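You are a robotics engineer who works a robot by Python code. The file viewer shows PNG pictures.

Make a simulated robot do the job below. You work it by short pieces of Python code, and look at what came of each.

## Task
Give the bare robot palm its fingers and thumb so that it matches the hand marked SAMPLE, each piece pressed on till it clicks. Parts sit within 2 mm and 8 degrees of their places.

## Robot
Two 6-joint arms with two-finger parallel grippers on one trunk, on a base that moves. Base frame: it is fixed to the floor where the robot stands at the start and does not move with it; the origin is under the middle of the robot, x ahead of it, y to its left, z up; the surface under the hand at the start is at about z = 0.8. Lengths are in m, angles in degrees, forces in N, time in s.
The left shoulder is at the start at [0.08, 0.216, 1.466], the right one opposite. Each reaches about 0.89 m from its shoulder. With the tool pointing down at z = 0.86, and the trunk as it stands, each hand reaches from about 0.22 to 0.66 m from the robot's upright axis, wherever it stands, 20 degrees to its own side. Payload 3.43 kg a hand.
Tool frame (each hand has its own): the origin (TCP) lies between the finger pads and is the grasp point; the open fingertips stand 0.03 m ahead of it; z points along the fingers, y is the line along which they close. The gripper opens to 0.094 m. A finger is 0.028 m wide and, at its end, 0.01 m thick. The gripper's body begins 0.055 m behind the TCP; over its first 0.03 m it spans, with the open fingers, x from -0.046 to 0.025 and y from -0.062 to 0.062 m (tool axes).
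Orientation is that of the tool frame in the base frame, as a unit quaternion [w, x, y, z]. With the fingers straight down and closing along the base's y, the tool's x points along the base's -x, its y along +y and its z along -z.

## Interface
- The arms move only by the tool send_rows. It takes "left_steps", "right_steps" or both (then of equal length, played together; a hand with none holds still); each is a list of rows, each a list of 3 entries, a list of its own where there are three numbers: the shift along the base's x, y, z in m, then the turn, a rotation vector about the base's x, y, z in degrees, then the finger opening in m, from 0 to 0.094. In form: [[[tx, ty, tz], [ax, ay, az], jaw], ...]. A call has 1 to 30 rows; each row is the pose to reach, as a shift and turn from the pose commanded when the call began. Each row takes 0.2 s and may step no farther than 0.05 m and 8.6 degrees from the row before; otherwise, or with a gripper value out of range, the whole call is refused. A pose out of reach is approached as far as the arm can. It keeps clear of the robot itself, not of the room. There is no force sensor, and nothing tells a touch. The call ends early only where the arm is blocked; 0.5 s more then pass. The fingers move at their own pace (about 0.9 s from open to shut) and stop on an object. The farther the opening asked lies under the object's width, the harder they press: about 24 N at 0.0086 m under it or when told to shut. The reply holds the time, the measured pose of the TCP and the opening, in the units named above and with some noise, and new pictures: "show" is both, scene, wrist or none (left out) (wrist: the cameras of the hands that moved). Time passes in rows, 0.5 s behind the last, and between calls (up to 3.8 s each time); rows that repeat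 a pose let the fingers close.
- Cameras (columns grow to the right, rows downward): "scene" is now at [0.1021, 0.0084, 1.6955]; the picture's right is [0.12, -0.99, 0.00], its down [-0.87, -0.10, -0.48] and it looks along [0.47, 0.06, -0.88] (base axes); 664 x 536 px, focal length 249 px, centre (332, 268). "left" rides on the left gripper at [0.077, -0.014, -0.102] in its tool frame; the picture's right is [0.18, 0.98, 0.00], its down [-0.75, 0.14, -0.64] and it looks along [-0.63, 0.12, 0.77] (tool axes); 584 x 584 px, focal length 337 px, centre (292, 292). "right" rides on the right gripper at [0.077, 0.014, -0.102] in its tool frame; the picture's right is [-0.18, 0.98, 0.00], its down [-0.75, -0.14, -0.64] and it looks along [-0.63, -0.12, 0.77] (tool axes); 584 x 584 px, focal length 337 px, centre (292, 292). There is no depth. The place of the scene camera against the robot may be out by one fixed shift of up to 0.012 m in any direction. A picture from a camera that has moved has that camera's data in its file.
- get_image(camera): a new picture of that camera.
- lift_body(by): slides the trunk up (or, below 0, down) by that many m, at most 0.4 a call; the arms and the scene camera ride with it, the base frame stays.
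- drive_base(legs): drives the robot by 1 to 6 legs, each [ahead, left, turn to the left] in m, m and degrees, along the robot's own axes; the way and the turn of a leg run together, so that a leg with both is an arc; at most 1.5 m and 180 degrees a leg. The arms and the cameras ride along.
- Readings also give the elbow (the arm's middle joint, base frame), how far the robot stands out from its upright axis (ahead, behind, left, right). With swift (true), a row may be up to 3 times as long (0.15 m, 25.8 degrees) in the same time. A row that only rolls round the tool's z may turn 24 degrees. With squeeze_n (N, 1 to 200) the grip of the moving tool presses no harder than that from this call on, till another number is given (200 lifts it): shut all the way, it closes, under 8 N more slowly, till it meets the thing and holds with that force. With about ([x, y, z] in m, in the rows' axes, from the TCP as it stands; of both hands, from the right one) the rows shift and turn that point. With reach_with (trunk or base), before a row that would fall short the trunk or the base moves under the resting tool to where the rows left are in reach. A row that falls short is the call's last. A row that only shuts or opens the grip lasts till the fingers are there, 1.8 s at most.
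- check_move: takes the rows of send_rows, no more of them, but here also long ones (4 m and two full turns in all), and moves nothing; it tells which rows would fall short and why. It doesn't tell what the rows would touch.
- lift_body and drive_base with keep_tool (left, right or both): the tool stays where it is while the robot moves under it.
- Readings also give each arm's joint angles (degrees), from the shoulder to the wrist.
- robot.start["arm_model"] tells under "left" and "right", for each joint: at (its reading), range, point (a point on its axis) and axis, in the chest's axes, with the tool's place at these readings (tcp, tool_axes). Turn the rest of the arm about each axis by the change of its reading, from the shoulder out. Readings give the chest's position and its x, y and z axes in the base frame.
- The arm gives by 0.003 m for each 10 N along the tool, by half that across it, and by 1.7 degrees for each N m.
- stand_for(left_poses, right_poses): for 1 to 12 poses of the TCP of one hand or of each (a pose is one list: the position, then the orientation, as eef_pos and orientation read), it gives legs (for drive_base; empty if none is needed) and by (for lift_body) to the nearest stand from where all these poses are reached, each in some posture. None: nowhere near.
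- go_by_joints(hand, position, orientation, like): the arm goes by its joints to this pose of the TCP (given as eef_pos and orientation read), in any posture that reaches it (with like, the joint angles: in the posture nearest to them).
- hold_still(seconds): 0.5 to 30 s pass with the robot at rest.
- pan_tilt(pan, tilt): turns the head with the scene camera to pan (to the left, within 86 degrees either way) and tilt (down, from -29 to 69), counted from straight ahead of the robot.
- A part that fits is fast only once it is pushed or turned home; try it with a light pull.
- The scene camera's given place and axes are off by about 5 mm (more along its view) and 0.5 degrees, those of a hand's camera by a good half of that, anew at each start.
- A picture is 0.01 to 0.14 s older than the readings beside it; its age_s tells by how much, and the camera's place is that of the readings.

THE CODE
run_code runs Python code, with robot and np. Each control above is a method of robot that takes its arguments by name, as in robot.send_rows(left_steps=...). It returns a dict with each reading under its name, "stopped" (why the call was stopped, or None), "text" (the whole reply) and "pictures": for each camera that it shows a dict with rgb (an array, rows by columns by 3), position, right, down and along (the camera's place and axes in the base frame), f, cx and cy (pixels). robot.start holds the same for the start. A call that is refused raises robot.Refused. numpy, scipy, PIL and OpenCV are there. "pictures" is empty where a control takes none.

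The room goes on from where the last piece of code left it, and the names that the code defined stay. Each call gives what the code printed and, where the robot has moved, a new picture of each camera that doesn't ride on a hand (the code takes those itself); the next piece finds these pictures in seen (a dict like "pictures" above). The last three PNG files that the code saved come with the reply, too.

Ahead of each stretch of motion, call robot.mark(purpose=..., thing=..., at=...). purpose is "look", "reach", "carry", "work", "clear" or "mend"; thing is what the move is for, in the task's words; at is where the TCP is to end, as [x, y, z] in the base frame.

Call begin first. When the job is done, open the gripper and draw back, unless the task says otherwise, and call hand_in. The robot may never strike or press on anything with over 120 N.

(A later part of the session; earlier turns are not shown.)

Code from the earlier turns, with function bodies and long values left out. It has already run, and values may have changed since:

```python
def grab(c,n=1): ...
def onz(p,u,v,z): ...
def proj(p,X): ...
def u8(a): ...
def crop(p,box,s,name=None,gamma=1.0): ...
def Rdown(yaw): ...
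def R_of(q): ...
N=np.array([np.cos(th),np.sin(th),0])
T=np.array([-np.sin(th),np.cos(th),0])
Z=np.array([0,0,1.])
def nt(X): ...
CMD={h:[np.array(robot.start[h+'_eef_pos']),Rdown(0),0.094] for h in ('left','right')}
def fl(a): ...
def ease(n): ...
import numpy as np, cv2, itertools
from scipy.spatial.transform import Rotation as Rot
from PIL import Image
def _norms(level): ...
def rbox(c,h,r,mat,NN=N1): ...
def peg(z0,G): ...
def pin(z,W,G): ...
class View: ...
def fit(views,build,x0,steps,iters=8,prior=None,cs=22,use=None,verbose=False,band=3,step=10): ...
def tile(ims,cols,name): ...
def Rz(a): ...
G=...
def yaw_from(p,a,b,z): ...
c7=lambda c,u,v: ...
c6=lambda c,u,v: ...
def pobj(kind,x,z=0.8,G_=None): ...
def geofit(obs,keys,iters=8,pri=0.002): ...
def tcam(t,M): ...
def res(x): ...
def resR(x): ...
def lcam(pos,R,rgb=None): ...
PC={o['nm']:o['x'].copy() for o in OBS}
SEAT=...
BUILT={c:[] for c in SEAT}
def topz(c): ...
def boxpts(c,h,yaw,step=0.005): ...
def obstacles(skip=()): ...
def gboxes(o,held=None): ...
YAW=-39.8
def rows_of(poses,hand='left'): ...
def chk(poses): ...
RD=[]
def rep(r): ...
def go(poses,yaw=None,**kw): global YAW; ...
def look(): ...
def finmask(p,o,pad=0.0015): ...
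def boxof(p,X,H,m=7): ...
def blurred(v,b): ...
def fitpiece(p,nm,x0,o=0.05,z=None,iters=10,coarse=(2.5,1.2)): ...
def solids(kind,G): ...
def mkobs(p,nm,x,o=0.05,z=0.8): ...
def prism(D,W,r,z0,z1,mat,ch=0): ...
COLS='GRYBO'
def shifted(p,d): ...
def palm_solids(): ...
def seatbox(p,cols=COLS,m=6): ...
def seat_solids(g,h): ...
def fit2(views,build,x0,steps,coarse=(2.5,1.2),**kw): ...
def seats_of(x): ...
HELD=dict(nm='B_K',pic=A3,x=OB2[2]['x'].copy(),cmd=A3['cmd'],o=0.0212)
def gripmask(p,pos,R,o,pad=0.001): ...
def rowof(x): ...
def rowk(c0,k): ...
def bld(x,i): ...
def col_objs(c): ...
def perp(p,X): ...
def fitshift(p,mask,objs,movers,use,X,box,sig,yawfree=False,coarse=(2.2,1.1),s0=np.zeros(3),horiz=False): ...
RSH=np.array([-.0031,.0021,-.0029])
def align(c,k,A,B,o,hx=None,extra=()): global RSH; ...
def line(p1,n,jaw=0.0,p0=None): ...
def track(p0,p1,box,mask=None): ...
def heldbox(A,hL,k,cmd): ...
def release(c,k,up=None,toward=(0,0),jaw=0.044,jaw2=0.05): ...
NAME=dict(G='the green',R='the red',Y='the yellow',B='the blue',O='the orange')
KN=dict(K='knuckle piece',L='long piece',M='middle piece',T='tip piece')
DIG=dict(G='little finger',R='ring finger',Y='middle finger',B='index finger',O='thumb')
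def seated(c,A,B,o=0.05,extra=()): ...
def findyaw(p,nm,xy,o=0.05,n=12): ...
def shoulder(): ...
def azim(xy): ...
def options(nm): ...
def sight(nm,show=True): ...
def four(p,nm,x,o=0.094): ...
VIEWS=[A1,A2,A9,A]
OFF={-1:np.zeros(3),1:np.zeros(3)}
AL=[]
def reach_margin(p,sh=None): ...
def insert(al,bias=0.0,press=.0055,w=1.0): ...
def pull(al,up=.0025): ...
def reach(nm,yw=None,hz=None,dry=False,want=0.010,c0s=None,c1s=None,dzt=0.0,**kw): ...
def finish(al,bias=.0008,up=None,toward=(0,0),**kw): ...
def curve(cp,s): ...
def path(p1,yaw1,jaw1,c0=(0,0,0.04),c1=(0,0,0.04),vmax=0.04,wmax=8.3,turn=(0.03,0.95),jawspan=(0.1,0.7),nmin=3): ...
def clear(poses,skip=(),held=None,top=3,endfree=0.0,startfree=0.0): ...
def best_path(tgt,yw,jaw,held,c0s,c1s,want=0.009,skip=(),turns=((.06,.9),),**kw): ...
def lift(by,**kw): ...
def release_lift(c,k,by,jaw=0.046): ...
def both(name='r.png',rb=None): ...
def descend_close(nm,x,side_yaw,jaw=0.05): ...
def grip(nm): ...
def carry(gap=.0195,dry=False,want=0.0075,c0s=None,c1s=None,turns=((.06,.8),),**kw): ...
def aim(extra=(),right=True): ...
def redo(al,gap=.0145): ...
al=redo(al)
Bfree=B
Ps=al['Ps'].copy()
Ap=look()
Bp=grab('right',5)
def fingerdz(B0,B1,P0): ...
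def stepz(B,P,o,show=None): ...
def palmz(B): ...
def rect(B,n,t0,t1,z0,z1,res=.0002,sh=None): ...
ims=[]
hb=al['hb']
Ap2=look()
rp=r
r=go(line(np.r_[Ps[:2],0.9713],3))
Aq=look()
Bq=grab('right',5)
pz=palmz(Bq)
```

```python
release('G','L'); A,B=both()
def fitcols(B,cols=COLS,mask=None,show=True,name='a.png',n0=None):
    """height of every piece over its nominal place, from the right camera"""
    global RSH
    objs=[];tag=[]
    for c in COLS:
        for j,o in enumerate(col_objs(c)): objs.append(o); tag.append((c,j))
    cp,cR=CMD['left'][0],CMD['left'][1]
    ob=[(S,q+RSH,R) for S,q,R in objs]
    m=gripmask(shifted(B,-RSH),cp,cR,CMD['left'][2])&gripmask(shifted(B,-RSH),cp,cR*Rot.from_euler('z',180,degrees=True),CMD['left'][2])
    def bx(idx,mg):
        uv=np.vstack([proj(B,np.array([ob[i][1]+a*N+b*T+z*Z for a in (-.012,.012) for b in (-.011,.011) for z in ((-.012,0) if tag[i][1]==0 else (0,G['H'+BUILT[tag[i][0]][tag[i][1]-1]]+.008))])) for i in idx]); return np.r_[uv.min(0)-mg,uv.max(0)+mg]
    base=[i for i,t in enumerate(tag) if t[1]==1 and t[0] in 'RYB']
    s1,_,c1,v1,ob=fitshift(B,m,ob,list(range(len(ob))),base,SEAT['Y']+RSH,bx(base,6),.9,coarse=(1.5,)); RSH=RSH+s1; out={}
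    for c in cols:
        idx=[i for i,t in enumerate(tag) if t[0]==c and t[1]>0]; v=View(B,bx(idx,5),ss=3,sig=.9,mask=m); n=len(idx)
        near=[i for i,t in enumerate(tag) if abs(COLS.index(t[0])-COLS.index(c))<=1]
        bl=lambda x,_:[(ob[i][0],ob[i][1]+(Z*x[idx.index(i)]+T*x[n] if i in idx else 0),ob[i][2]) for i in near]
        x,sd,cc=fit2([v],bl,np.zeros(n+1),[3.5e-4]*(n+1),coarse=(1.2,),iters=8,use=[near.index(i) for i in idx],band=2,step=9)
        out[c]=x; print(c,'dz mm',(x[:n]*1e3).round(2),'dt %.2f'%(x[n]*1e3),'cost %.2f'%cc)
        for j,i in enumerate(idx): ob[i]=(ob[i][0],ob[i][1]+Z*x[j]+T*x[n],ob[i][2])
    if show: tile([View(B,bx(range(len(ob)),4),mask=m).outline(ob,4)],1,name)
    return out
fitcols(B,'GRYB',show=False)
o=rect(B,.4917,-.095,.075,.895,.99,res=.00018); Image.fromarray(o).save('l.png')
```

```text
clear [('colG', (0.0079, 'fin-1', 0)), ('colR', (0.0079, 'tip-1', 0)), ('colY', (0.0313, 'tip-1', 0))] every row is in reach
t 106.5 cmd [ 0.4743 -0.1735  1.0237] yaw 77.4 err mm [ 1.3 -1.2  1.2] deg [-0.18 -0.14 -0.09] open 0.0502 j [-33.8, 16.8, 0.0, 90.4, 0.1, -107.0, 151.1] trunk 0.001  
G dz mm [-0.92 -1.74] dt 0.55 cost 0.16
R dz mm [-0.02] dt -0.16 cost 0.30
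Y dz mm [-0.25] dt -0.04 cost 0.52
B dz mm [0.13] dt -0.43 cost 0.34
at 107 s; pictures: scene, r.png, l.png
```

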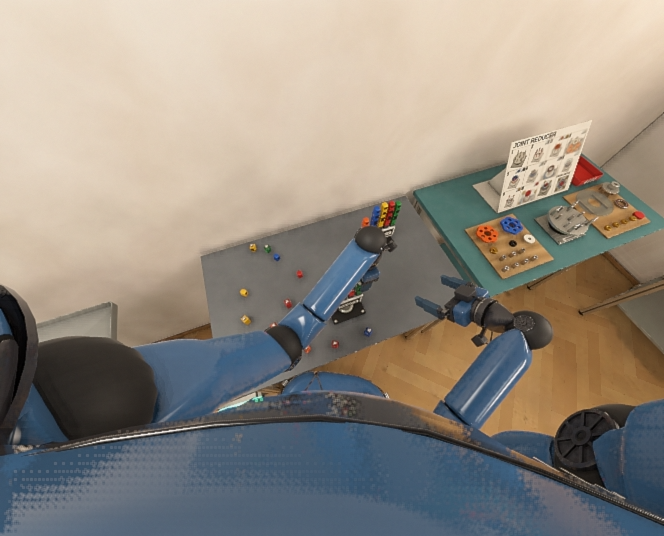

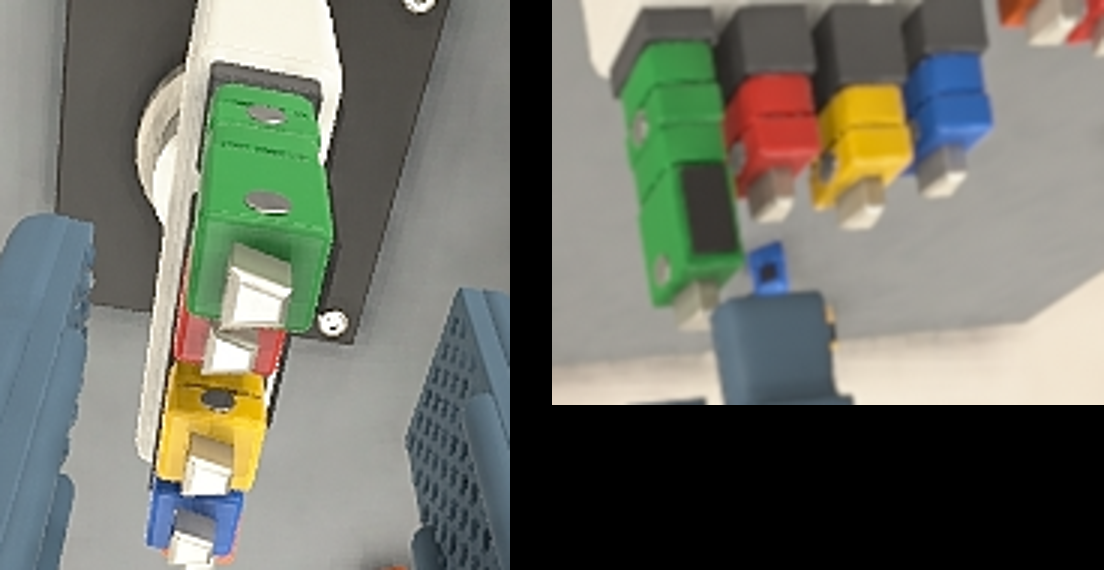

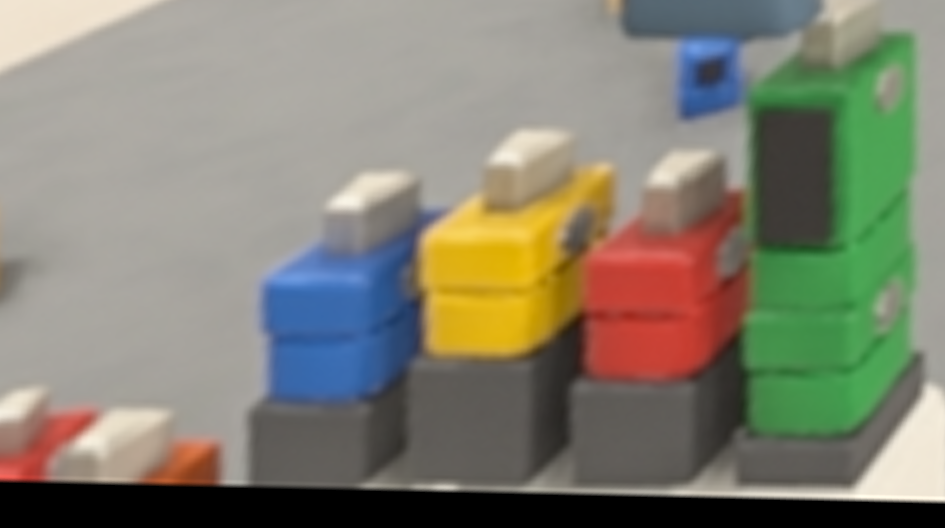

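```python
DZ={c:0.0 for c in COLS}; SEAT['G'][2]-=.0009; G['HK']=.0226; G['HL']=.0411
SK={k:solids(k,G) for k in 'KLMT'}
def contact(al,Bp,rp):
    B0=al['B']; B1=dict(B0); B1['rgb']=Bp['rgb']; c=al['nm'][0]; Bs=shifted(B0,-RSH)
    # reference: fixed things in the right picture, far from the hand
    ref='G' if c in 'YBO' else 'B'
    uv=proj(Bs,np.array([SEAT[ref]+T*a+Z*b-N*.011 for a in (-.012,.012) for b in (-.008,.012)])); lo=np.maximum(uv.min(0),3)
    d0,q0=track(B0,B1,(*lo,*uv.max(0)))
    B1['cx']=B0['cx']+d0[0]; B1['cy']=B0['cy']+d0[1]
    zc=al['cmd'][2]-(stepz(B0,al['cmd'],HELD['o'])-stepz(B1,al['Ps'],HELD['o'])); zr=rp['left_eef_pos'][2]+.0001; zv=al['Ps'][2]
    good=q0>.85 and abs(zc-zr)<.0028
    z=(.55*zc+.3*zr+.15*zv) if good else (.55*zr+.45*zv)
    print('contact vs aim (mm): camera %.1f (q %.2f) reading %.1f -> %.1f'%((zc-zv)*1e3,q0,(zr-zv)*1e3,(z-zv)*1e3)); return z
def pull(al,up=.0018):
    nm=al['nm']; Bp=grab('right',4) if al['B'] is not None else None
    zc=contact(al,Bp,al['rp']) if Bp is not None else .55*al['rp']['left_eef_pos'][2]+.45*al['Ps'][2]
    al.update(zc=zc,Bp=Bp); P=np.r_[al['Ps'][:2],zc+up]
    robot.mark(purpose='work',thing='light pull on %s %s'%(NAME[nm[0]],KN[nm[2]]),at=fl(P))
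    r=go(line(P,3)); A=look(); sl,q=track(al['Ap'],A,al['hb'])
    bg,q2=track(al['Ap'],A,(255,110,345,200)); dz=(r['left_eef_pos'][2]-al['rp']['left_eef_pos'][2])*1e3
    print('pressed by %.1f mm; pulled: rose %.1f mm, slip px'%((zc-al['zpress'])*1e3,dz),sl.round(2),'background px',bg.round(2),'q %.2f'%q2); al.update(Aq=A,dz=dz)
    return abs(dz)<0.5 and np.abs(sl).max()<0.6
def insert(al,bias=0.0,press=.011,w=1.0):
    nm=al['nm']; c,k=nm[0],nm[2]; A=al['A']; dL=al['tL']-A['position']; dL/=-dL[2]
    rel=al['relL']+dL*(al.get('lam',bias)-bias)*w; print('using rel',(nt(rel)*1e3).round(2))
    assert np.linalg.norm(rel[:2])<0.006 and -0.03<rel[2]<-0.012
    p0=CMD['left'][0].copy(); Ps=p0+rel; R=CMD['left'][1]
    zs=np.interp([.17,.42,.7,.93],[0,1],[p0[2],Ps[2]]); ps=[(np.r_[p0[:2]+rel[:2]*(1.0 if i else .9),z],R,0.0) for i,z in enumerate(zs)]
    ps+=[(Ps-Z*press*f,R,0.0) for f in (.25,.65,1)]
    robot.mark(purpose='work',thing='press %s %s onto the %s'%(NAME[c],KN[k],DIG[c]),at=fl(Ps))
    r=go(ps); A1_=look(); hb=heldbox(A,al['hL'],k,A['cmd']); sl,q=track(A,A1_,hb)
    gz=(r['left_eef_pos'][2]-Ps[2])*1e3; print('pressed: reading - seat %.1f mm, slip px'%gz,sl.round(2),'q %.2f'%q)
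    al.update(Ps=Ps,Ap=A1_,rp=r,hb=hb,slip=sl,gz=gz,zpress=CMD['left'][0][2])
    return abs(gz)<3.2 and np.abs(sl).max()<1.5
def upright(B,name='r.png'):
    top=max(topz(c) for c in COLS)+.02; Image.fromarray(rect(B,.4917,-.09,.09,.895,top,res=.00024)).save(name)
def finish(al,bias=0.0,up=None,toward=(0,0),**kw):
    ok=insert(al,bias=bias,**kw); ok=ok and pull(al); print('HOLDS' if ok else 'CHECK')
    if ok: release(al['nm'][0],al['nm'][2],up=up,toward=toward)
    else: both()
    return ok
def nextp(nm,yw=None,check=None,**kw):
    r=reach(nm,yw,**kw)
    if r:
        A,x,c=sight(nm); VIEWS.append(A); d=np.linalg.norm(x[:2]-PC[nm][:2]); PC[nm]=x
        if check:
            B=grab('right',5); CHK.append(B); fitcols(B,check,show=False); upright(B)
        return d<.006
CHK=[]
def rep(r):
    e=np.array(r['left_eef_pos'])-CMD['left'][0]; a=(R_of(r['left_orientation'])*CMD['left'][1].inv()).as_rotvec(degrees=True)
    RD.append((CMD['left'][0].copy(),YAW,e,a,r))
    extra=[l for l in r['text'].split('\n') if not l.startswith(('time','left_','right_','trunk','robot x','stands','chest','head','left joints allow','right joints allow'))]
    print('t%.0f'%r['time'],CMD['left'][0].round(4),'err',(e*1e3).round(1),'%.1fdeg'%np.linalg.norm(a),'o',r['left_opening'],'trunk',r['trunk travel left (down, up)'][1],r['stopped'] or '',extra or '')
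for nm in ('R_L','Y_L','B_L','O_L'): PC[nm][:2]+=[-.001,-.0005] if nm!='B_L' else 0; print(nm,options(nm))
nextp('R_L')
```

```text
R_L [(202, 1, 88.5, 128, 11, -191), (338, -1, -91.5, -52, -169, 169)]
Y_L [(232, 1, 103.6, 114, 26, -206), (308, -1, -76.4, -66, -154, 154)]
B_L [(278, -1, -61.7, 28, -139, 139), (458, 1, -241.7, -152, -319, 139)]
O_L [(149, -1, 3.2, 36, -74, 74), (329, 1, -176.8, -144, -254, 74)]
[(202, 1, 88.5, 128, 11, -191), (338, -1, -91.5, -52, -169, 169)]
10 [('R_L', (0.0148, 'tip-1', 9)), ('colG', (0.0172, 'tip1', 0)), ('colB', (0.0182, 'tip1', 3)), ('colY', (0.0205, 'tip1', 2))] every row is in reach | grasp: every row is in reach margin 0.105
t109 [0.6072 0.0475 0.8891] err [ 1.1 -1.4  1. ] 0.5deg o 0.0502 trunk 0.001  
R_L [ 0.6067  0.0499 -1.2339] moved [-0.5  2.4  0.3] cost 0.53
at 109 s; pictures: scene, l.png
```

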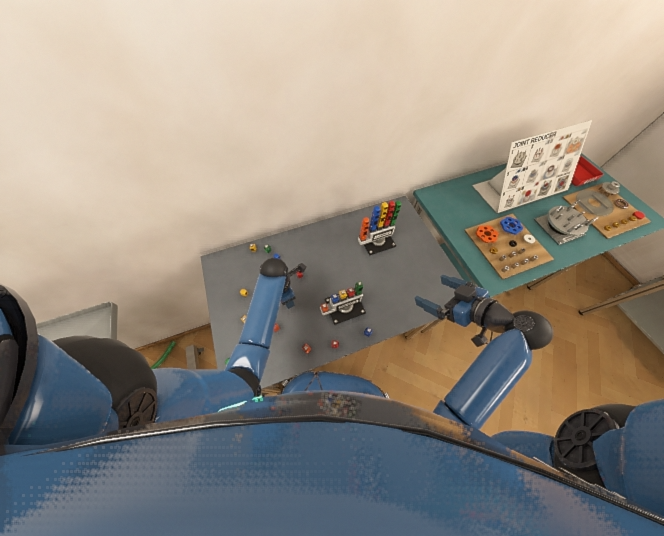

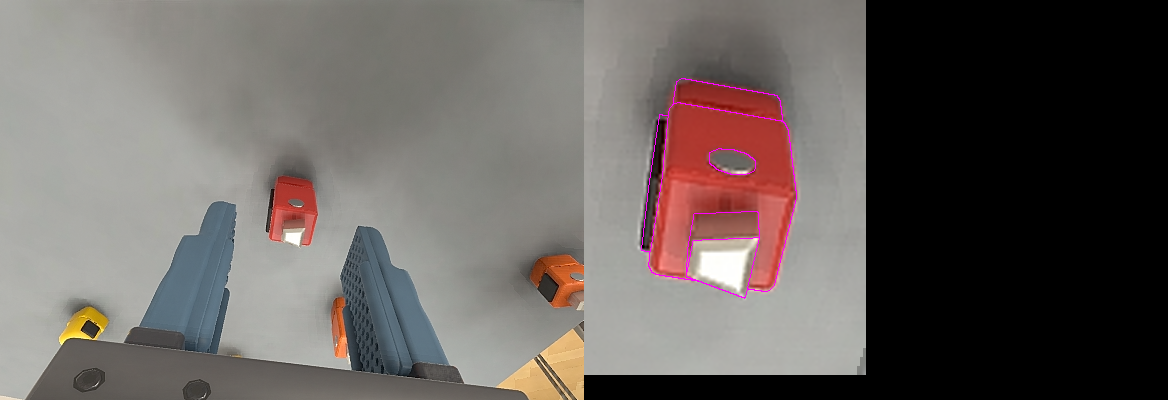

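```python
A=VIEWS[-1]; X=onz(A,560,282,0.818)
xx,v=findyaw(A,'O_M',X[:2],n=8); PC['O_M']=xx; tile([v.outline([pobj('M',xx)],3)],1,'r.png')
grip('R_L')
r=carry(turns=((.04,.9),))
if r: al=aim()
```

```text
O_M [(0.477, array([ 0.4218,  0.0748, 17.853 ])), (0.656, array([4.225000e-01, 7.470000e-02, 1.972147e+02])), (0.764, array([4.236000e-01, 7.470000e-02, 2.941541e+02]))]
t111 [0.6067 0.0499 0.837 ] err [ 0.6 -0.1 -1.2] 0.2deg o 0.0249 trunk 0.001  
in tool [-0.11  0.14 37.  ] yaw 0.8 cost 0.50
26 [('colG', (0.0082, 'tip1', 25)), ('colY', (0.0084, 'held', 24)), ('colR', (0.0105, 'held', 25))] top z 1.006 left hand would fall short: row 24, 25, 26 (row 24: joint 6 at its end (1 is at the shoulder); short by 0.008 m and 157.0 degrees; another posture of the arm reaches the last pose; with reach_with the robot looks for a place from which the rows are in reach)
NOT MOVED
at 111 s; pictures: scene, r.png
```

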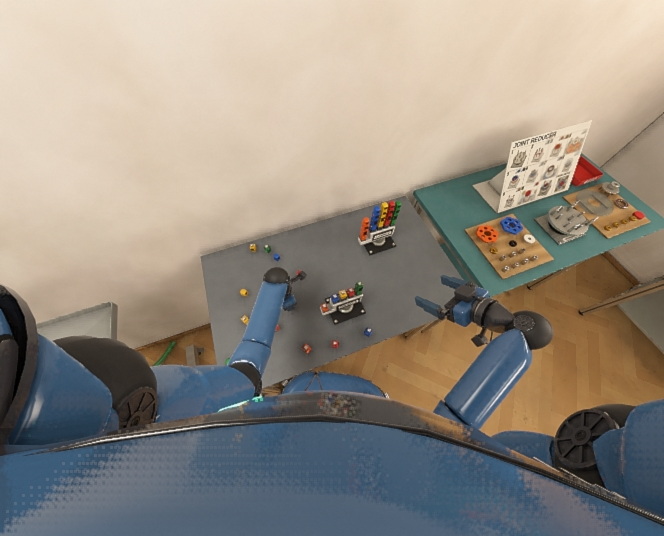

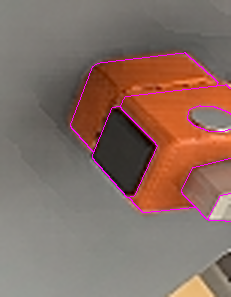

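```python
def rows_of(poses,hand='left'):
    p0,R0_,_=CMD[hand]; out=[]; prev=np.zeros(3)
    for p,R,j in poses:
        v=(R*R0_.inv()).as_rotvec(degrees=True); a=np.linalg.norm(v)
        if a>90:
            w=v/a*(a-360)
            if np.linalg.norm(w-prev)<np.linalg.norm(v-prev): v=w
        prev=v; out.append([fl(np.asarray(p)-p0),fl(v),float(j)])
    return out
def send(hand,poses,**kw):
    r=robot.send_rows(**{hand+'_steps':rows_of(poses,hand)},**kw)
    CMD[hand]=[np.array(poses[-1][0],float),poses[-1][1],poses[-1][2]]
    return r
r=carry(turns=((.04,.9),))
if r: al=aim()
```

```text
26 [('colG', (0.0082, 'tip1', 25)), ('colY', (0.0084, 'held', 24)), ('colR', (0.0105, 'held', 25))] top z 1.006 every row is in reach
t117 [ 0.4812 -0.1474  1.0008] err [ 1.4 -1.   0.3] 0.3deg o 0.0249 trunk 0.001  
held in tool [-0.04  0.18 37.  ] yaw 0.3 target shift [-1.87 -1.19  0.  ] relL [ -1.61  -1.76 -19.5 ] rel [ -1.7   -1.23 -18.47] lam -1.03 res -3.25 cost [0.53 0.9  0.27 0.59]
at 117 s; pictures: scene, a.png
```

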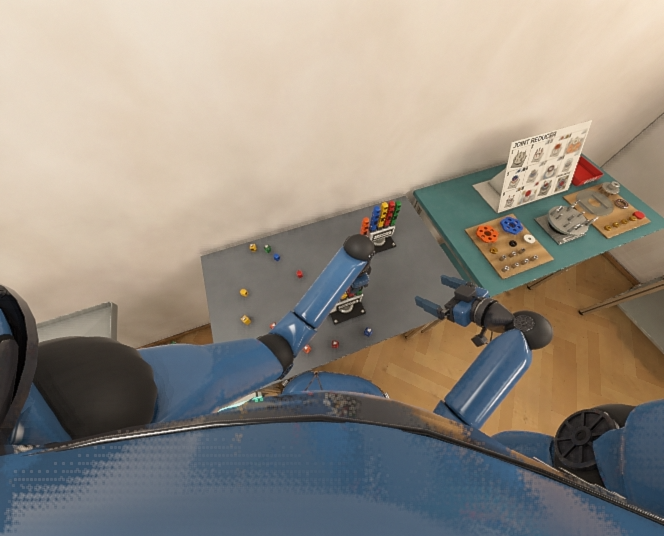

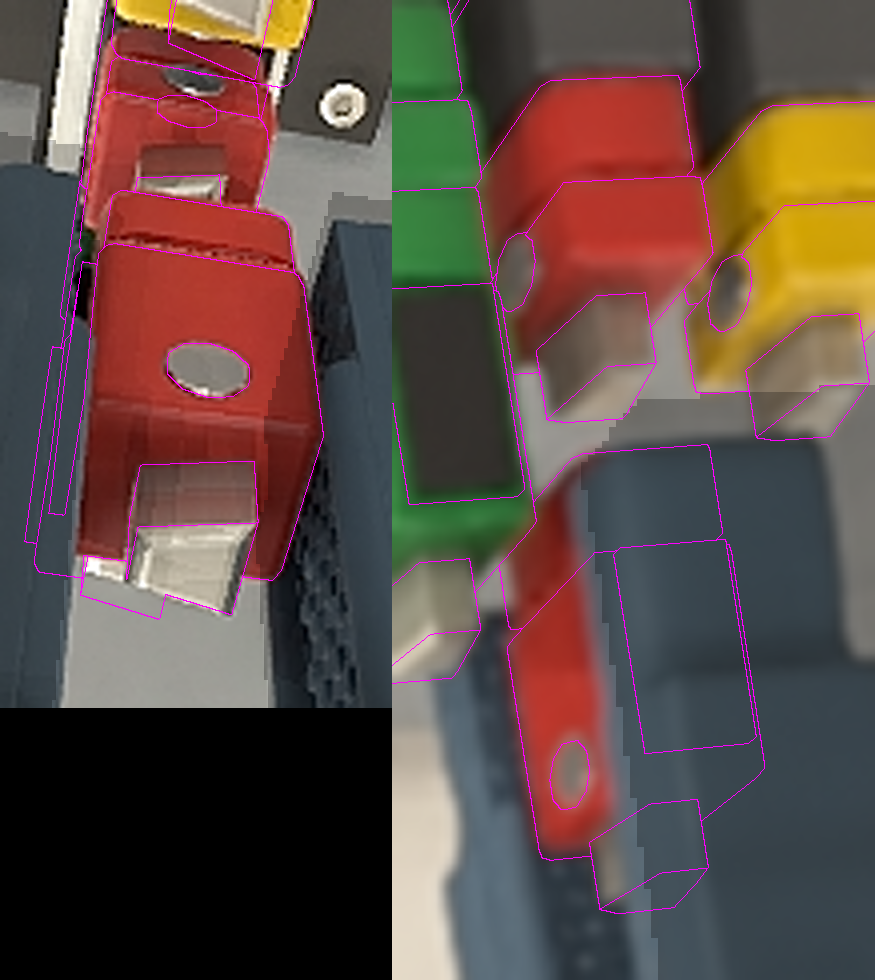

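```python
_fitshift=fitshift
def fitshift(p,mask,objs,movers,use,X,box,sig,yawfree=False,coarse=(2.2,1.1),s0=np.zeros(3),horiz=False):
    if horiz and not yawfree:
        v=blurred(View(p,box,ss=2,sig=sig,mask=mask),1.0); best=[]
        for dt in np.arange(-6,6.1,1.5)*1e-3:
            for dn in (-.002,0,.002):
                s_=T*dt+N*dn; ob=[(S,q+s_,R) if j in movers else (S,q,R) for j,(S,q,R) in enumerate(objs)]
                v.colours(ob,use=use,band=4,step=16)
                if 'sel0' not in dir(v): pass
                best.append((s_,np.linalg.norm(v.img-v.render(ob),axis=2),v.sel.copy()))
        common=np.mean([b[2] for b in best],0)>0.75
        s0=min(best,key=lambda b:np.log1p((b[1][common]/22)**2).mean())[0]; coarse=(1.3,)
    return _fitshift(p,mask,objs,movers,use,X,box,sig,yawfree,coarse,s0,horiz)
def reaim(al,extra=()):
    a=align(al['nm'][0],al['nm'][2],al['A'],al['B'],HELD['o'],hx=HELD['hx'],extra=extra); al.update(a); return al
al=reaim(al)
```

```text
held in tool [-0.04  0.18 37.  ] yaw 0.3 target shift [-2.12  3.13  0.  ] relL [ -1.86   2.57 -19.5 ] rel [ -1.75   1.9  -20.87] lam 1.37 res 0.37 cost [0.53 0.8  0.27 0.3 ]
at 117 s; pictures: a.png
```

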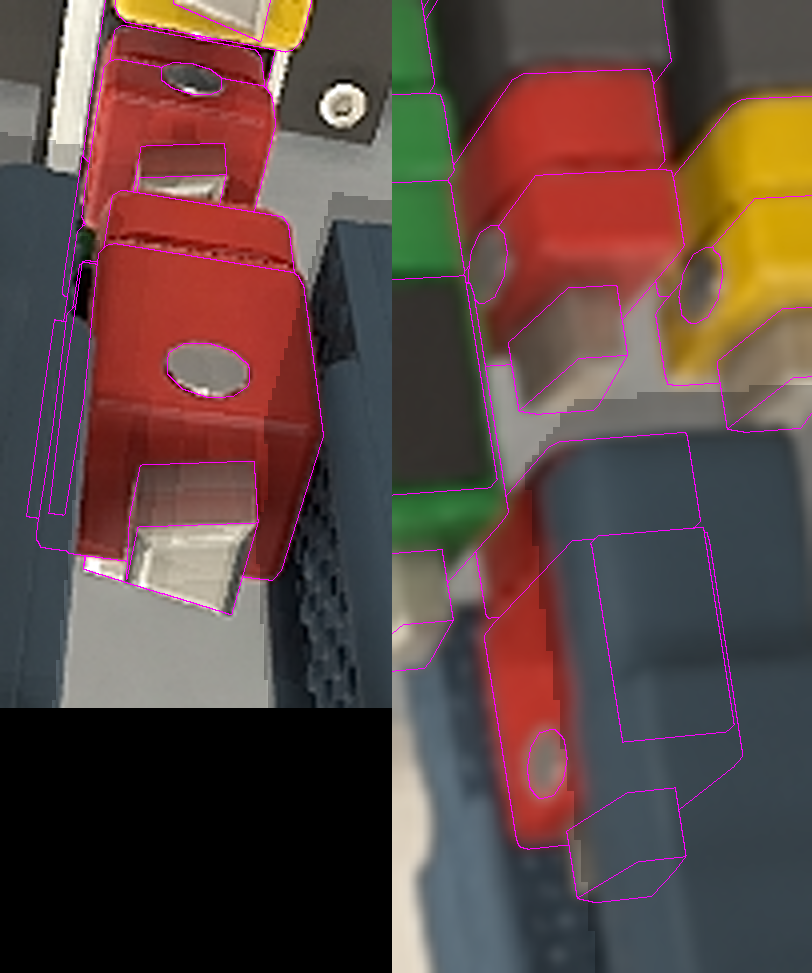

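```python
def adopt(al,f=1.0):
    global RSH
    c=al['nm'][0]; d=((al['rel']+al['hL'])-SEAT[c]-OFF[al['side']])*[1,1,0]*f
    for k in COLS: SEAT[k]=SEAT[k]+d
    for k in PC: PC[k][:2]+=d[:2]*.7
    RSH=RSH-d; print('map shift',(nt(d)*1e3).round(1))
OFF[-1]=np.zeros(3); OFF[1]=np.zeros(3)
ok=insert(al); ok=ok and pull(al); print('HOLDS' if ok else 'CHECK')
if ok:
    adopt(al); release('R','L'); nextp('Y_L',check='GR')
else: both()
```

```text
using rel [ -1.75   1.9  -20.87]
t119 [ 0.48   -0.1451  0.9689] err [ 3.1 -1.  11.9] 0.1deg o 0.0249 trunk 0.001  
pressed: reading - seat 0.9 mm, slip px [-0.25  0.11] q 0.98
contact vs aim (mm): camera 0.4 (q 0.99) reading 1.0 -> 0.5
t119 [ 0.48   -0.1451  0.9822] err [ 3.2 -1.1 -1.4] 0.1deg o 0.0249 trunk 0.001  
pressed by 11.5 mm; pulled: rose 0.0 mm, slip px [-0.01  0.01] background px [0.2  0.03] q 0.99
HOLDS
map shift [-2.   2.5  0. ]
clear [('colR', (0.0093, 'fin1', 0)), ('colG', (0.0096, 'fin1', 0)), ('colY', (0.0125, 'tip1', 0))] every row is in reach
t121 [ 0.48   -0.1451  1.0343] err [ 2.9 -0.4 -0.8] 0.1deg o 0.0499 trunk 0.001  
[(180, -1, -76.4, -67, 26, 154), (412, 1, 103.6, 113, 206, -206)]
13 [('Y_L', (0.0148, 'tip-1', 12)), ('colR', (0.0183, 'tip-1', 0)), ('colG', (0.0313, 'tip-1', 0)), ('colY', (0.0434, 'tip-1', 1))] every row is in reach | grasp: every row is in reach margin 0.130
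t125 [0.6348 0.2124 0.8891] err [0.9 0.6 0.3] 0.3deg o 0.0499 trunk 0.001  
Y_L [ 0.6353  0.2108 13.4887] moved [ 0.5 -1.6 -0.1] cost 0.62
G dz mm [-0.2  -0.73] dt 0.44 cost 0.16
R dz mm [ 0.04 -0.73] dt -0.24 cost 0.32
at 125 s; pictures: scene, l.png, r.png
```

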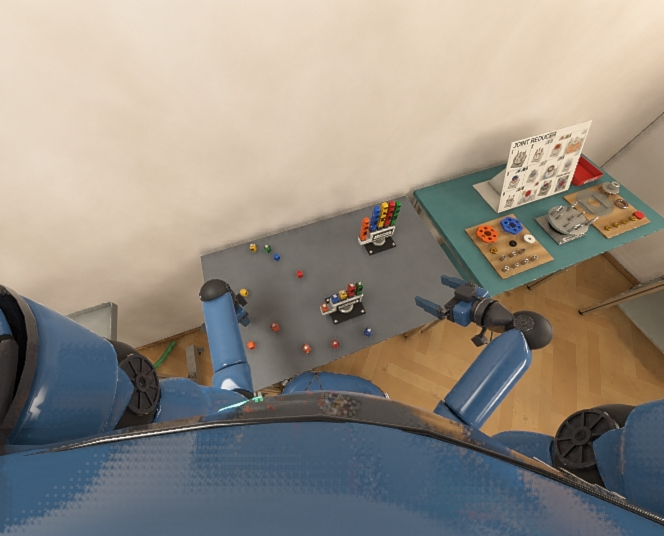

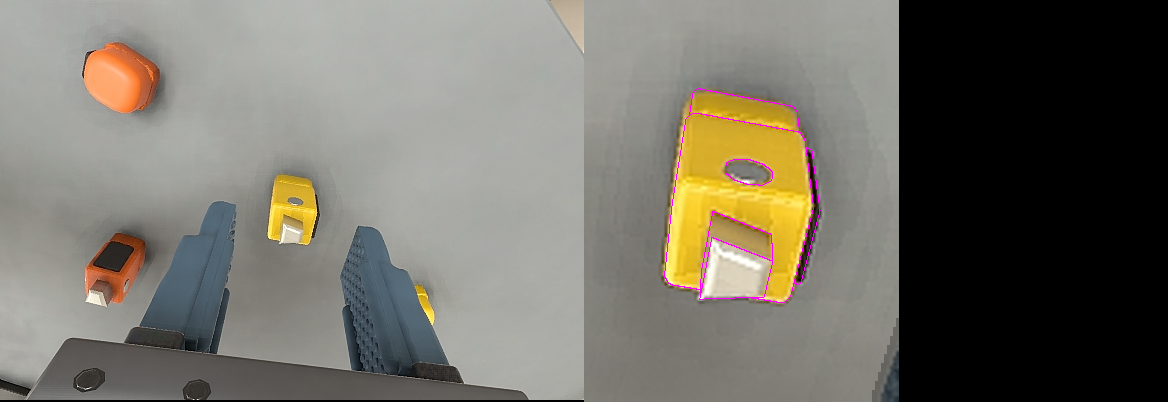

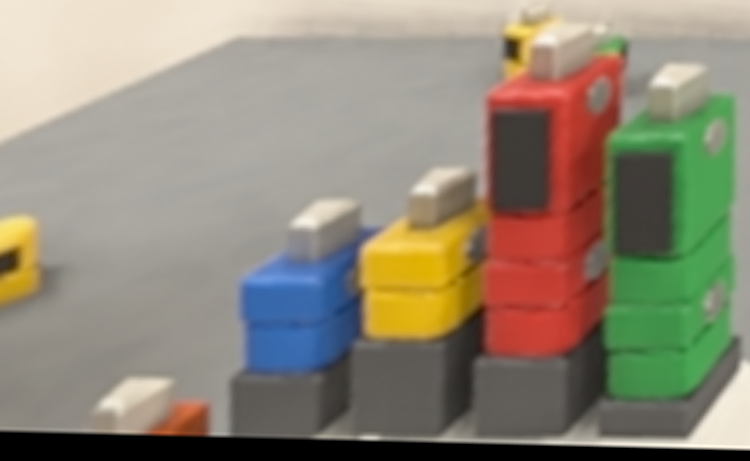

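```python
G['HK']=.0225; G['HL']=.0409; SK={k:solids(k,G) for k in 'KLMT'}
A=VIEWS[-1]
for nm in ('O_L','O_T'):
    xx,c,v=fitpiece(A,nm,PC[nm]); print(nm,xx.round(4),((xx-PC[nm])*[1e3,1e3,1]).round(1),round(c,2)); PC[nm]=xx
grip('Y_L')
r=carry(turns=((.04,.88),))
if r: al=aim()
```

```text
O_L [ 0.5531  0.1304 94.7563] [ 0.2 -3.2  1.6] 0.56
O_T [  0.5422   0.2332 172.7718] [-1.  -2.1 -0.1] 0.39
t127 [0.6353 0.2108 0.837 ] err [ 2.7 -0.8  0.3] 0.2deg o 0.0248 trunk 0.001  
in tool [ 0.71 -0.58 37.  ] yaw -3.8 cost 0.69
22 [('colR', (0.0085, 'tip-1', 21)), ('colY', (0.0097, 'held', 21)), ('colB', (0.0179, 'held', 19))] top z 1.005 every row is in reach
t132 [ 0.4861 -0.1158  1.0048] err [ 4.5 -0.1 -2. ] 0.1deg o 0.0248 trunk 0.001  
held in tool [ 0.77 -0.56 37.  ] yaw -3.3 target shift [-2.53  5.07  0.  ] relL [ -2.52   5.13 -19.5 ] rel [ -2.09   3.07 -15.62] lam -3.88 res 4.57 cost [0.86 0.63 0.47 0.66]
at 132 s; pictures: scene, a.png
```

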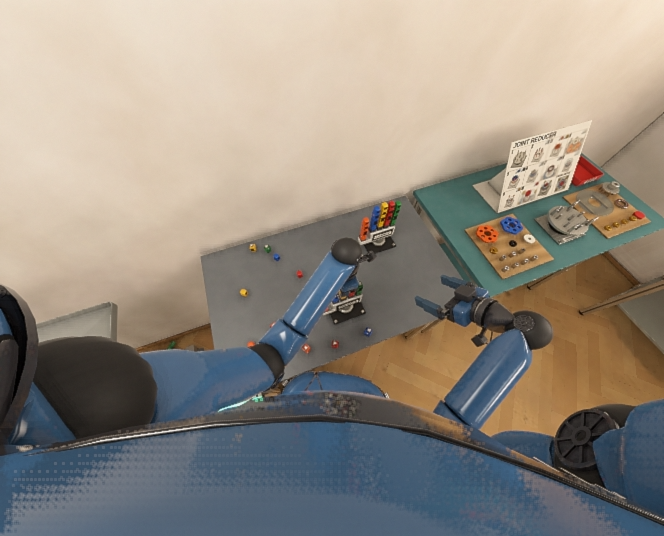

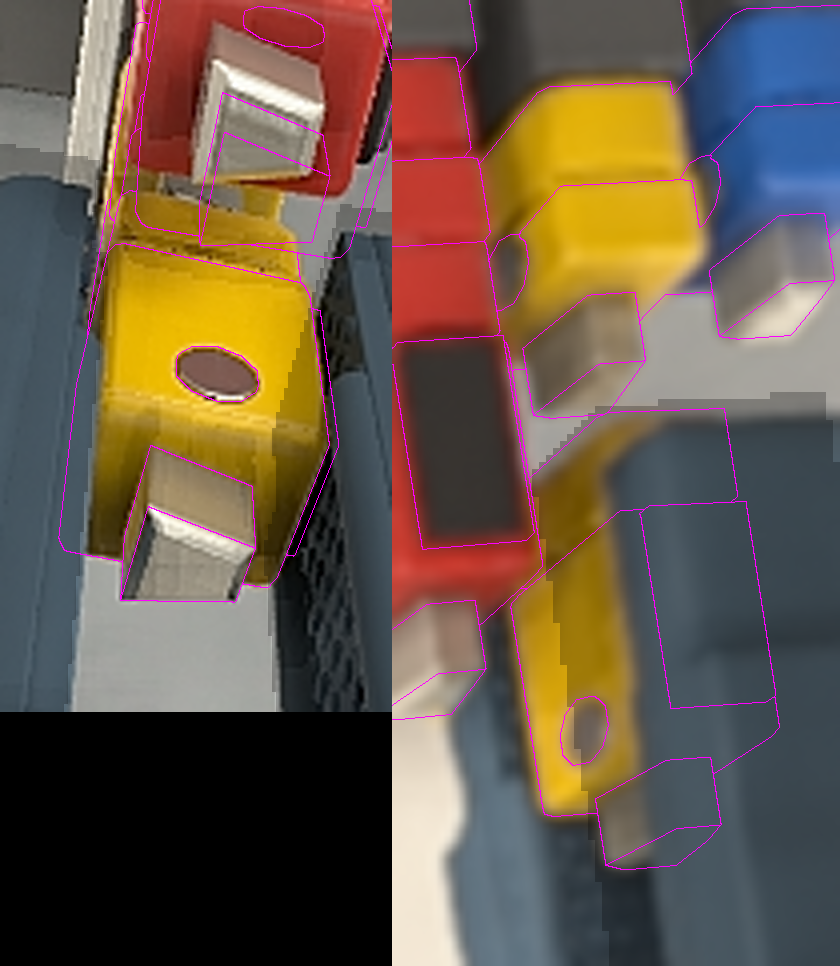

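```python
def heldpose(A,k,hx,o,show='l.png'):
    cp,yw=A['cmd']; cR=Rdown(yw); psi=yw+90 if HELD['side']<0 else yw-90; h0=cp+cR.apply(hx); H=G['H'+k]
    v=View(A,boxof(A,h0,H+(0 if k=='T' else .01),5),mask=finmask(A,o)); F=Rz(psi)
    def bl(x,i):
        R=F@Rot.from_rotvec(x[2:5],degrees=True).as_matrix(); top=h0+Z*H*.8+F@[x[0],x[1],0]
        return [(SK[k],top-R@[0,0,H*.8],R)]
    x,sd,c=fit2([v],bl,np.zeros(5),[1.5e-4,1.5e-4,.7,.7,.7],coarse=(1.2,),iters=12,band=2)
    print('held: roll(about front) %.1f pitch %.1f yaw %.1f'%tuple(x[2:]),'bottom shift',(nt(bl(x,0)[0][1]-h0)*1e3).round(2),'cost %.2f'%c)
    if show: tile([v.outline(bl(x,0),4,gamma=.7)],1,show)
    return x
heldpose(HELD['pic'],'L',HELD['hx'],HELD['o'])
al=reaim(al,extra=('R',))
```

```text
held: roll(about front) -0.1 pitch -0.3 yaw -3.5 bottom shift [0.3  0.01 0.  ] cost 0.70
held in tool [ 0.77 -0.56 37.  ] yaw -3.3 target shift [-0.48 -1.17  0.  ] relL [ -0.46  -1.11 -19.5 ] rel [ -0.42  -1.34 -19.03] lam -0.47 res -0.44 cost [0.86 0.91 0.47 0.6 ]
at 132 s; pictures: l.png, a.png
```

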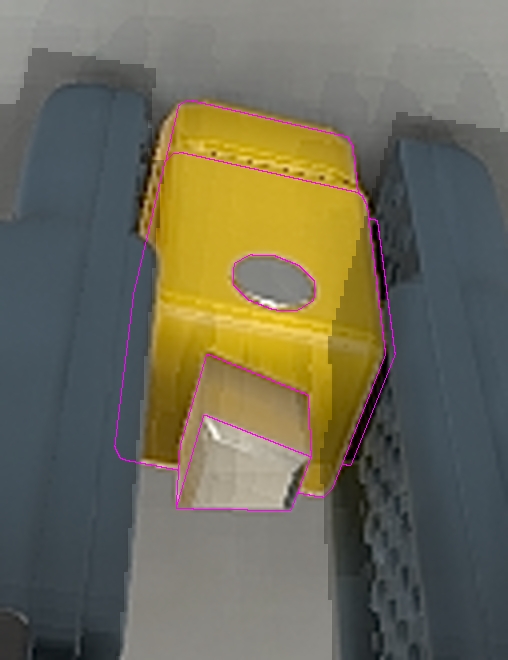

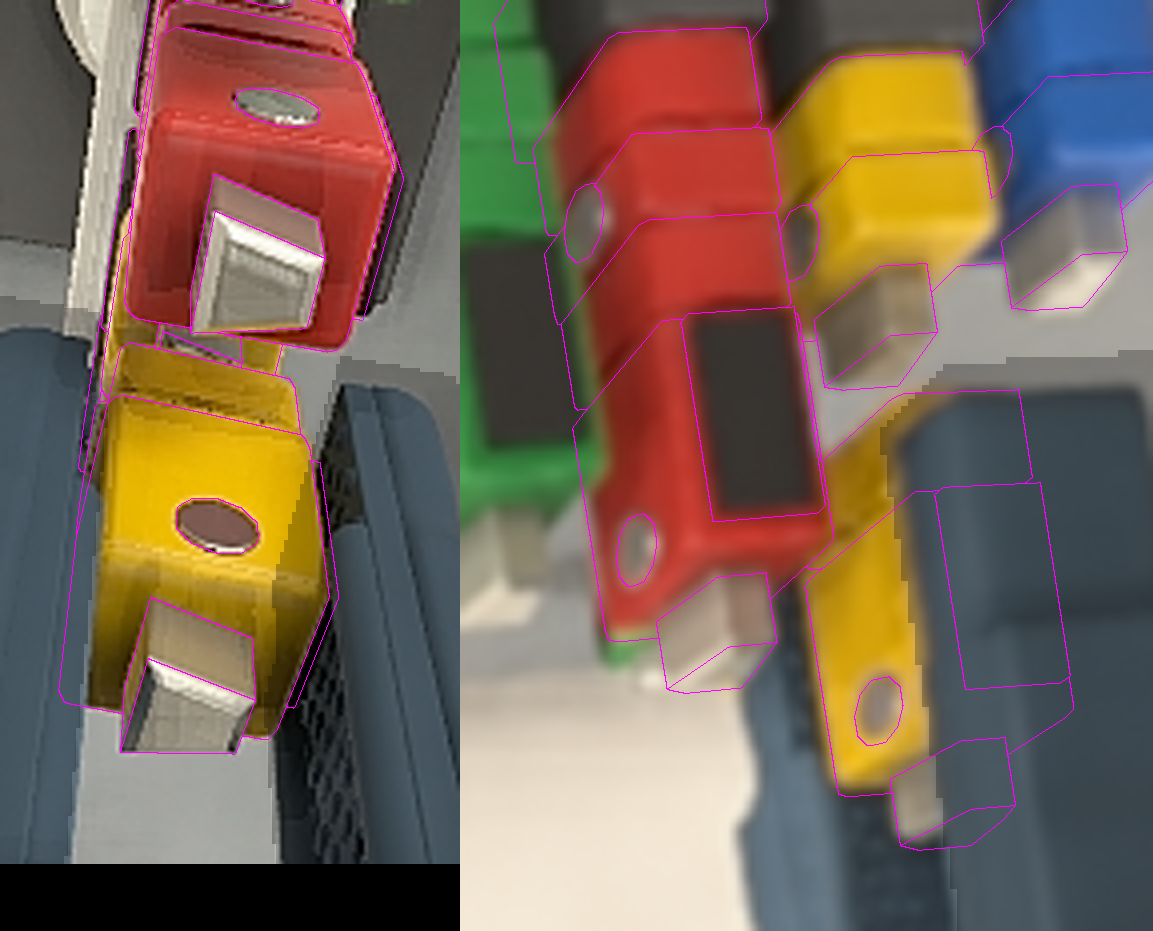

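```python
def insert(al,bias=0.0,press=.011,w=1.0,dyaw=None):
    nm=al['nm']; c,k=nm[0],nm[2]; A=al['A']; dL=al['tL']-A['position']; dL/=-dL[2]
    rel=al['relL']+dL*(al.get('lam',bias)-bias)*w
    dyaw=(-al['yh'] if abs(al['yh'])>1.6 else 0.) if dyaw is None else dyaw; print('using rel',(nt(rel)*1e3).round(2),'turn %.1f'%dyaw)
    assert np.linalg.norm(rel[:2])<0.006 and -0.03<rel[2]<-0.012 and abs(dyaw)<7 and abs(al.get('res',0))<.0011
    p0=CMD['left'][0].copy(); Ps=p0+rel; R=Rdown(YAW+dyaw)
    zs=np.interp([.17,.42,.7,.93],[0,1],[p0[2],Ps[2]]); ps=[(np.r_[p0[:2]+rel[:2]*(1.0 if i else .9),z],R,0.0) for i,z in enumerate(zs)]
    ps+=[(Ps-Z*press*f,R,0.0) for f in (.25,.65,1)]
    robot.mark(purpose='work',thing='press %s %s onto the %s'%(NAME[c],KN[k],DIG[c]),at=fl(Ps))
    r=go(ps,YAW+dyaw); A1_=look(); hb=heldbox(A,al['hL'],k,A['cmd']); sl,q=track(A,A1_,hb)
    gz=(r['left_eef_pos'][2]-Ps[2])*1e3; print('pressed: reading - seat %.1f mm, slip px'%gz,sl.round(2),'q %.2f'%q)
    al.update(Ps=Ps,Ap=A1_,rp=r,hb=hb,slip=sl,gz=gz,zpress=CMD['left'][0][2])
    return abs(gz)<3.2 and np.abs(sl).max()<1.6
def refs(c,side):
    i=COLS.index(c); j=i+side
    return (COLS[j],) if 0<=j<5 and topz(COLS[j])>topz(c)+.012 and 'O' not in (c,COLS[j]) else ()
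def aim(extra=None,right=True):
    nm=HELD['nm']; A=look(); B=grab('right',5) if right else None
    extra=refs(nm[0],HELD['side']) if extra is None else extra
    a=align(nm[0],nm[2],A,B,HELD['o'],hx=HELD['hx'],extra=extra); a.update(A=A,B=B,nm=nm,side=HELD['side'],cmd=CMD['left'][0].copy()); AL.append(a); return a
ok=insert(al); ok=ok and pull(al); print('HOLDS' if ok else 'CHECK')
if ok:
    adopt(al,.7); release('Y','L'); print(options('B_L')); reach('B_L',dry=True)
else: both()
```

```text
using rel [ -0.42  -1.34 -19.03] turn 3.3
t134 [ 0.4854 -0.117   0.9748] err [ 2.3  0.1 10.6] 0.6deg o 0.0248 trunk 0.001  
pressed: reading - seat -0.4 mm, slip px [-0.37 -0.07] q 0.76
contact vs aim (mm): camera 0.2 (q 0.99) reading -0.3 -> -0.0
t134 [ 0.4854 -0.117   0.9876] err [ 2.5  0.4 -2.1] 0.4deg o 0.0248 trunk 0.001  
pressed by 11.0 mm; pulled: rose 0.1 mm, slip px [-0.1   0.18] background px [-0.01 -1.02] q 0.99
HOLDS
map shift [-0.3 -1.   0. ]
clear [('colY', (0.0082, 'fin-1', 0)), ('colR', (0.0093, 'fin1', 0)), ('colB', (0.0208, 'tip-1', 0))] every row is in reach
t136 [ 0.4854 -0.117   1.0395] err [ 2.9  0.2 -0.6] 0.4deg o 0.0498 trunk 0.001  
[(282, -1, -61.7, 28, -142, 139), (462, 1, -241.7, -152, -322, 139)]
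[(282, -1, -61.7, 28, -142, 139), (462, 1, -241.7, -152, -322, 139)]
20 [('colY', (0.0119, 'tip-1', 3)), ('B_L', (0.0148, 'tip-1', 19)), ('colR', (0.0175, 'tip-1', 3)), ('colG', (0.0292, 'back', 19))] every row is in reach | grasp: every row is in reach margin 0.060
NOT MOVED
at 136 s; pictures: scene
```

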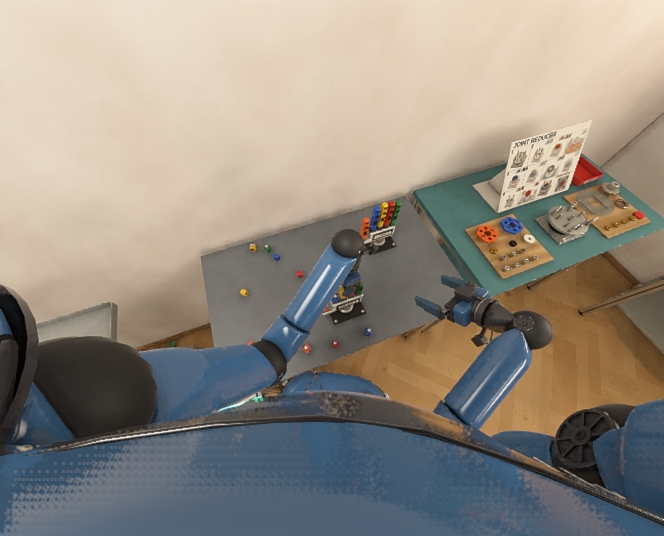

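```python
nextp('B_L',check='Y')
```

```text
[(282, -1, -61.7, 28, -142, 139), (462, 1, -241.7, -152, -322, 139)]
20 [('colY', (0.0119, 'tip-1', 3)), ('B_L', (0.0148, 'tip-1', 19)), ('colR', (0.0175, 'tip-1', 3)), ('colG', (0.0292, 'back', 19))] every row is in reach | grasp: every row is in reach margin 0.060
t141 [ 0.3518 -0.1434  0.8889] err [ 2.8  0.5 -0.9] 0.3deg o 0.0498 trunk 0.001  
B_L [ 0.3506 -0.1409 27.8808] moved [-1.1  2.5 -0.4] cost 0.48
Y dz mm [ 0.97 -0.67] dt 0.00 cost 0.96
at 141 s; pictures: scene, l.png, r.png
```

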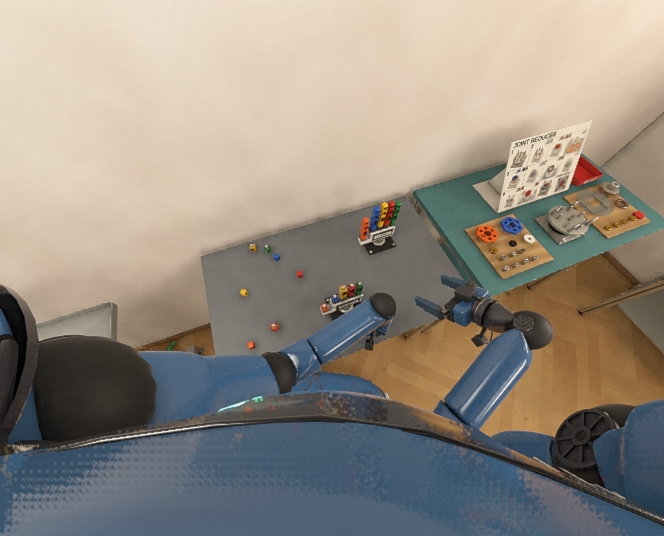

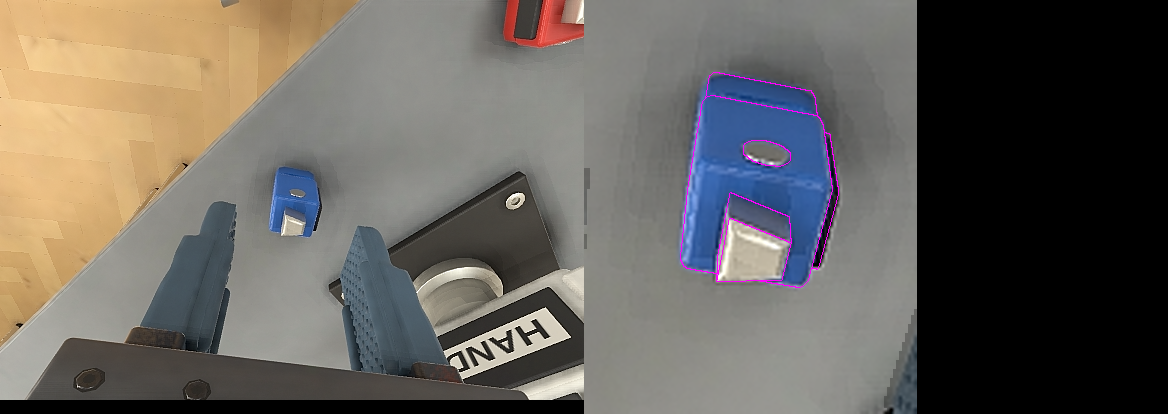

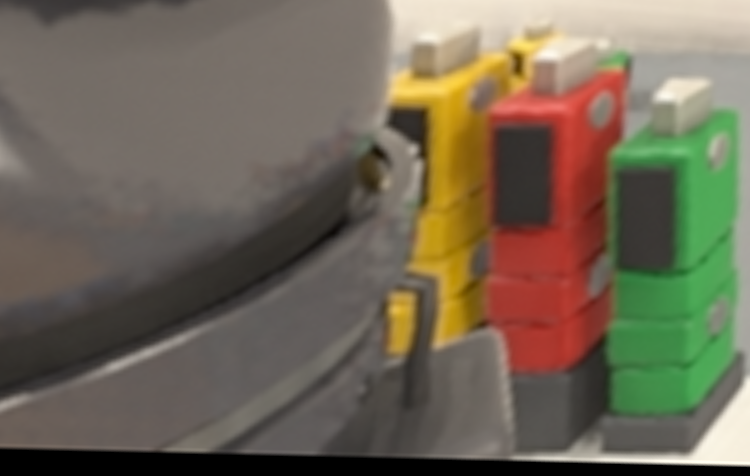

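```python
grip('B_L')
r=carry(turns=((.15,.88),(.3,.9)))
if r: al=aim()
```

```text
t143 [ 0.3506 -0.1409  0.837 ] err [ 3.7 -0.8 -0.6] 0.5deg o 0.0254 trunk 0.001  
in tool [-1.42 -0.06 37.  ] yaw 0.8 cost 0.46
22 [('colY', (0.0049, 'tip1', 20)), ('colB', (0.0245, 'held', 20)), ('colR', (0.0266, 'back', 2))] top z 1.037 every row is in reach
t148 [ 0.492  -0.0902  0.9963] err [ 2.2 -0.4 -2. ] 0.4deg o 0.0253 trunk 0.001  
held in tool [-1.2e+00  3.0e-02  3.7e+01] yaw 0.8 target shift [0.41 0.45 0.  ] relL [  0.51   0.67 -19.5 ] rel [  0.45   0.98 -20.09] lam 0.59 res -0.27 cost [0.98 1.11 0.56 0.53]
at 147 s; pictures: scene, a.png
```

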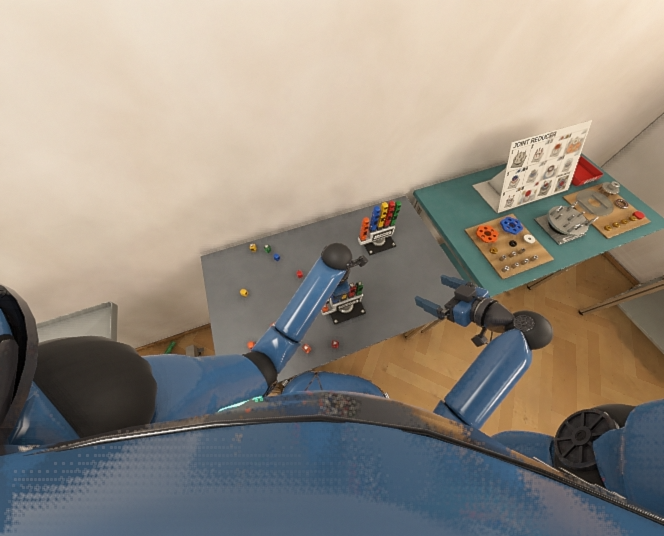

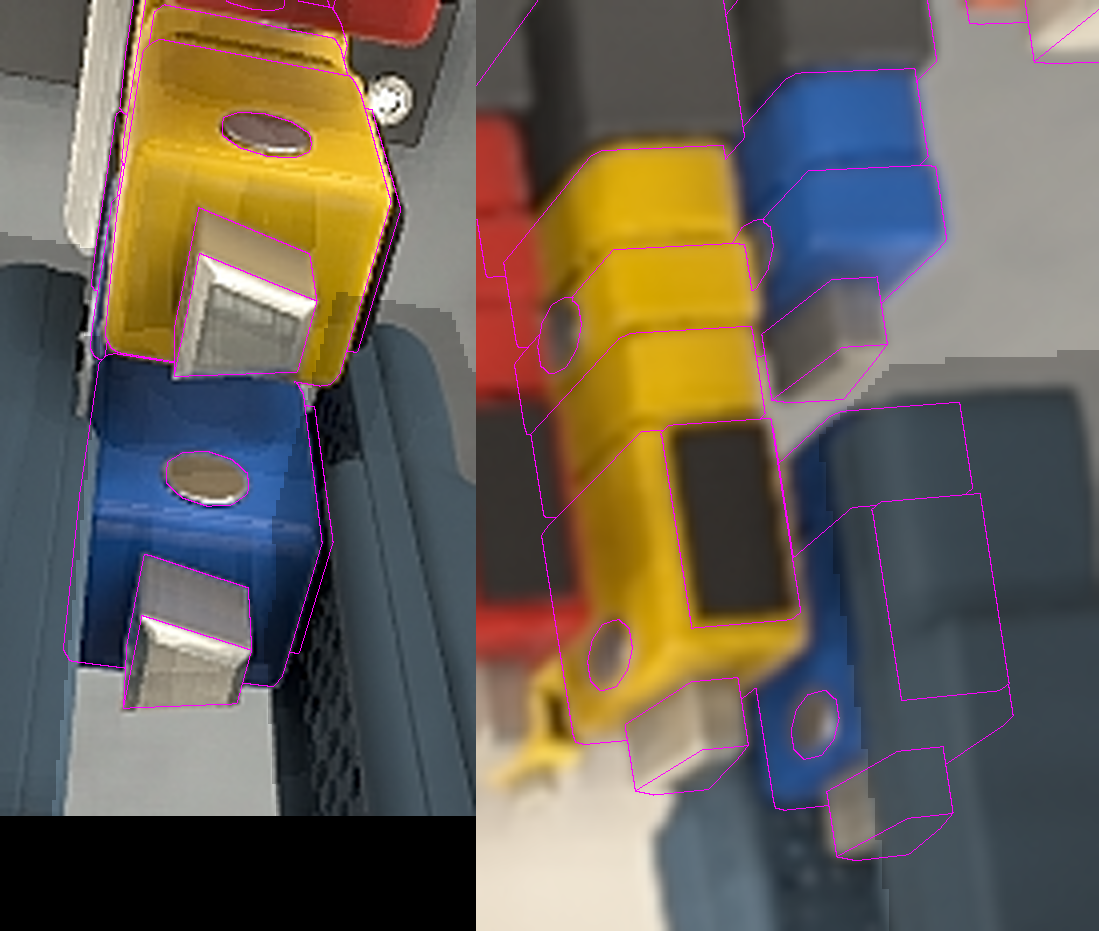

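```python
ok=insert(al); ok=ok and pull(al); print('HOLDS' if ok else 'CHECK')
if ok:
    adopt(al,.6); release('B','L'); nextp('O_L',check='YB')
else: both()
```

```text
using rel [  0.45   0.98 -20.09] turn 0.0
t149 [ 0.4927 -0.0894  0.9652] err [ 2.1 -1.6 10.7] 0.4deg o 0.0253 trunk 0.001  
pressed: reading - seat -0.3 mm, slip px [-14.    -8.33] q 0.21
CHECK
at 149 s; pictures: scene, r.png
```

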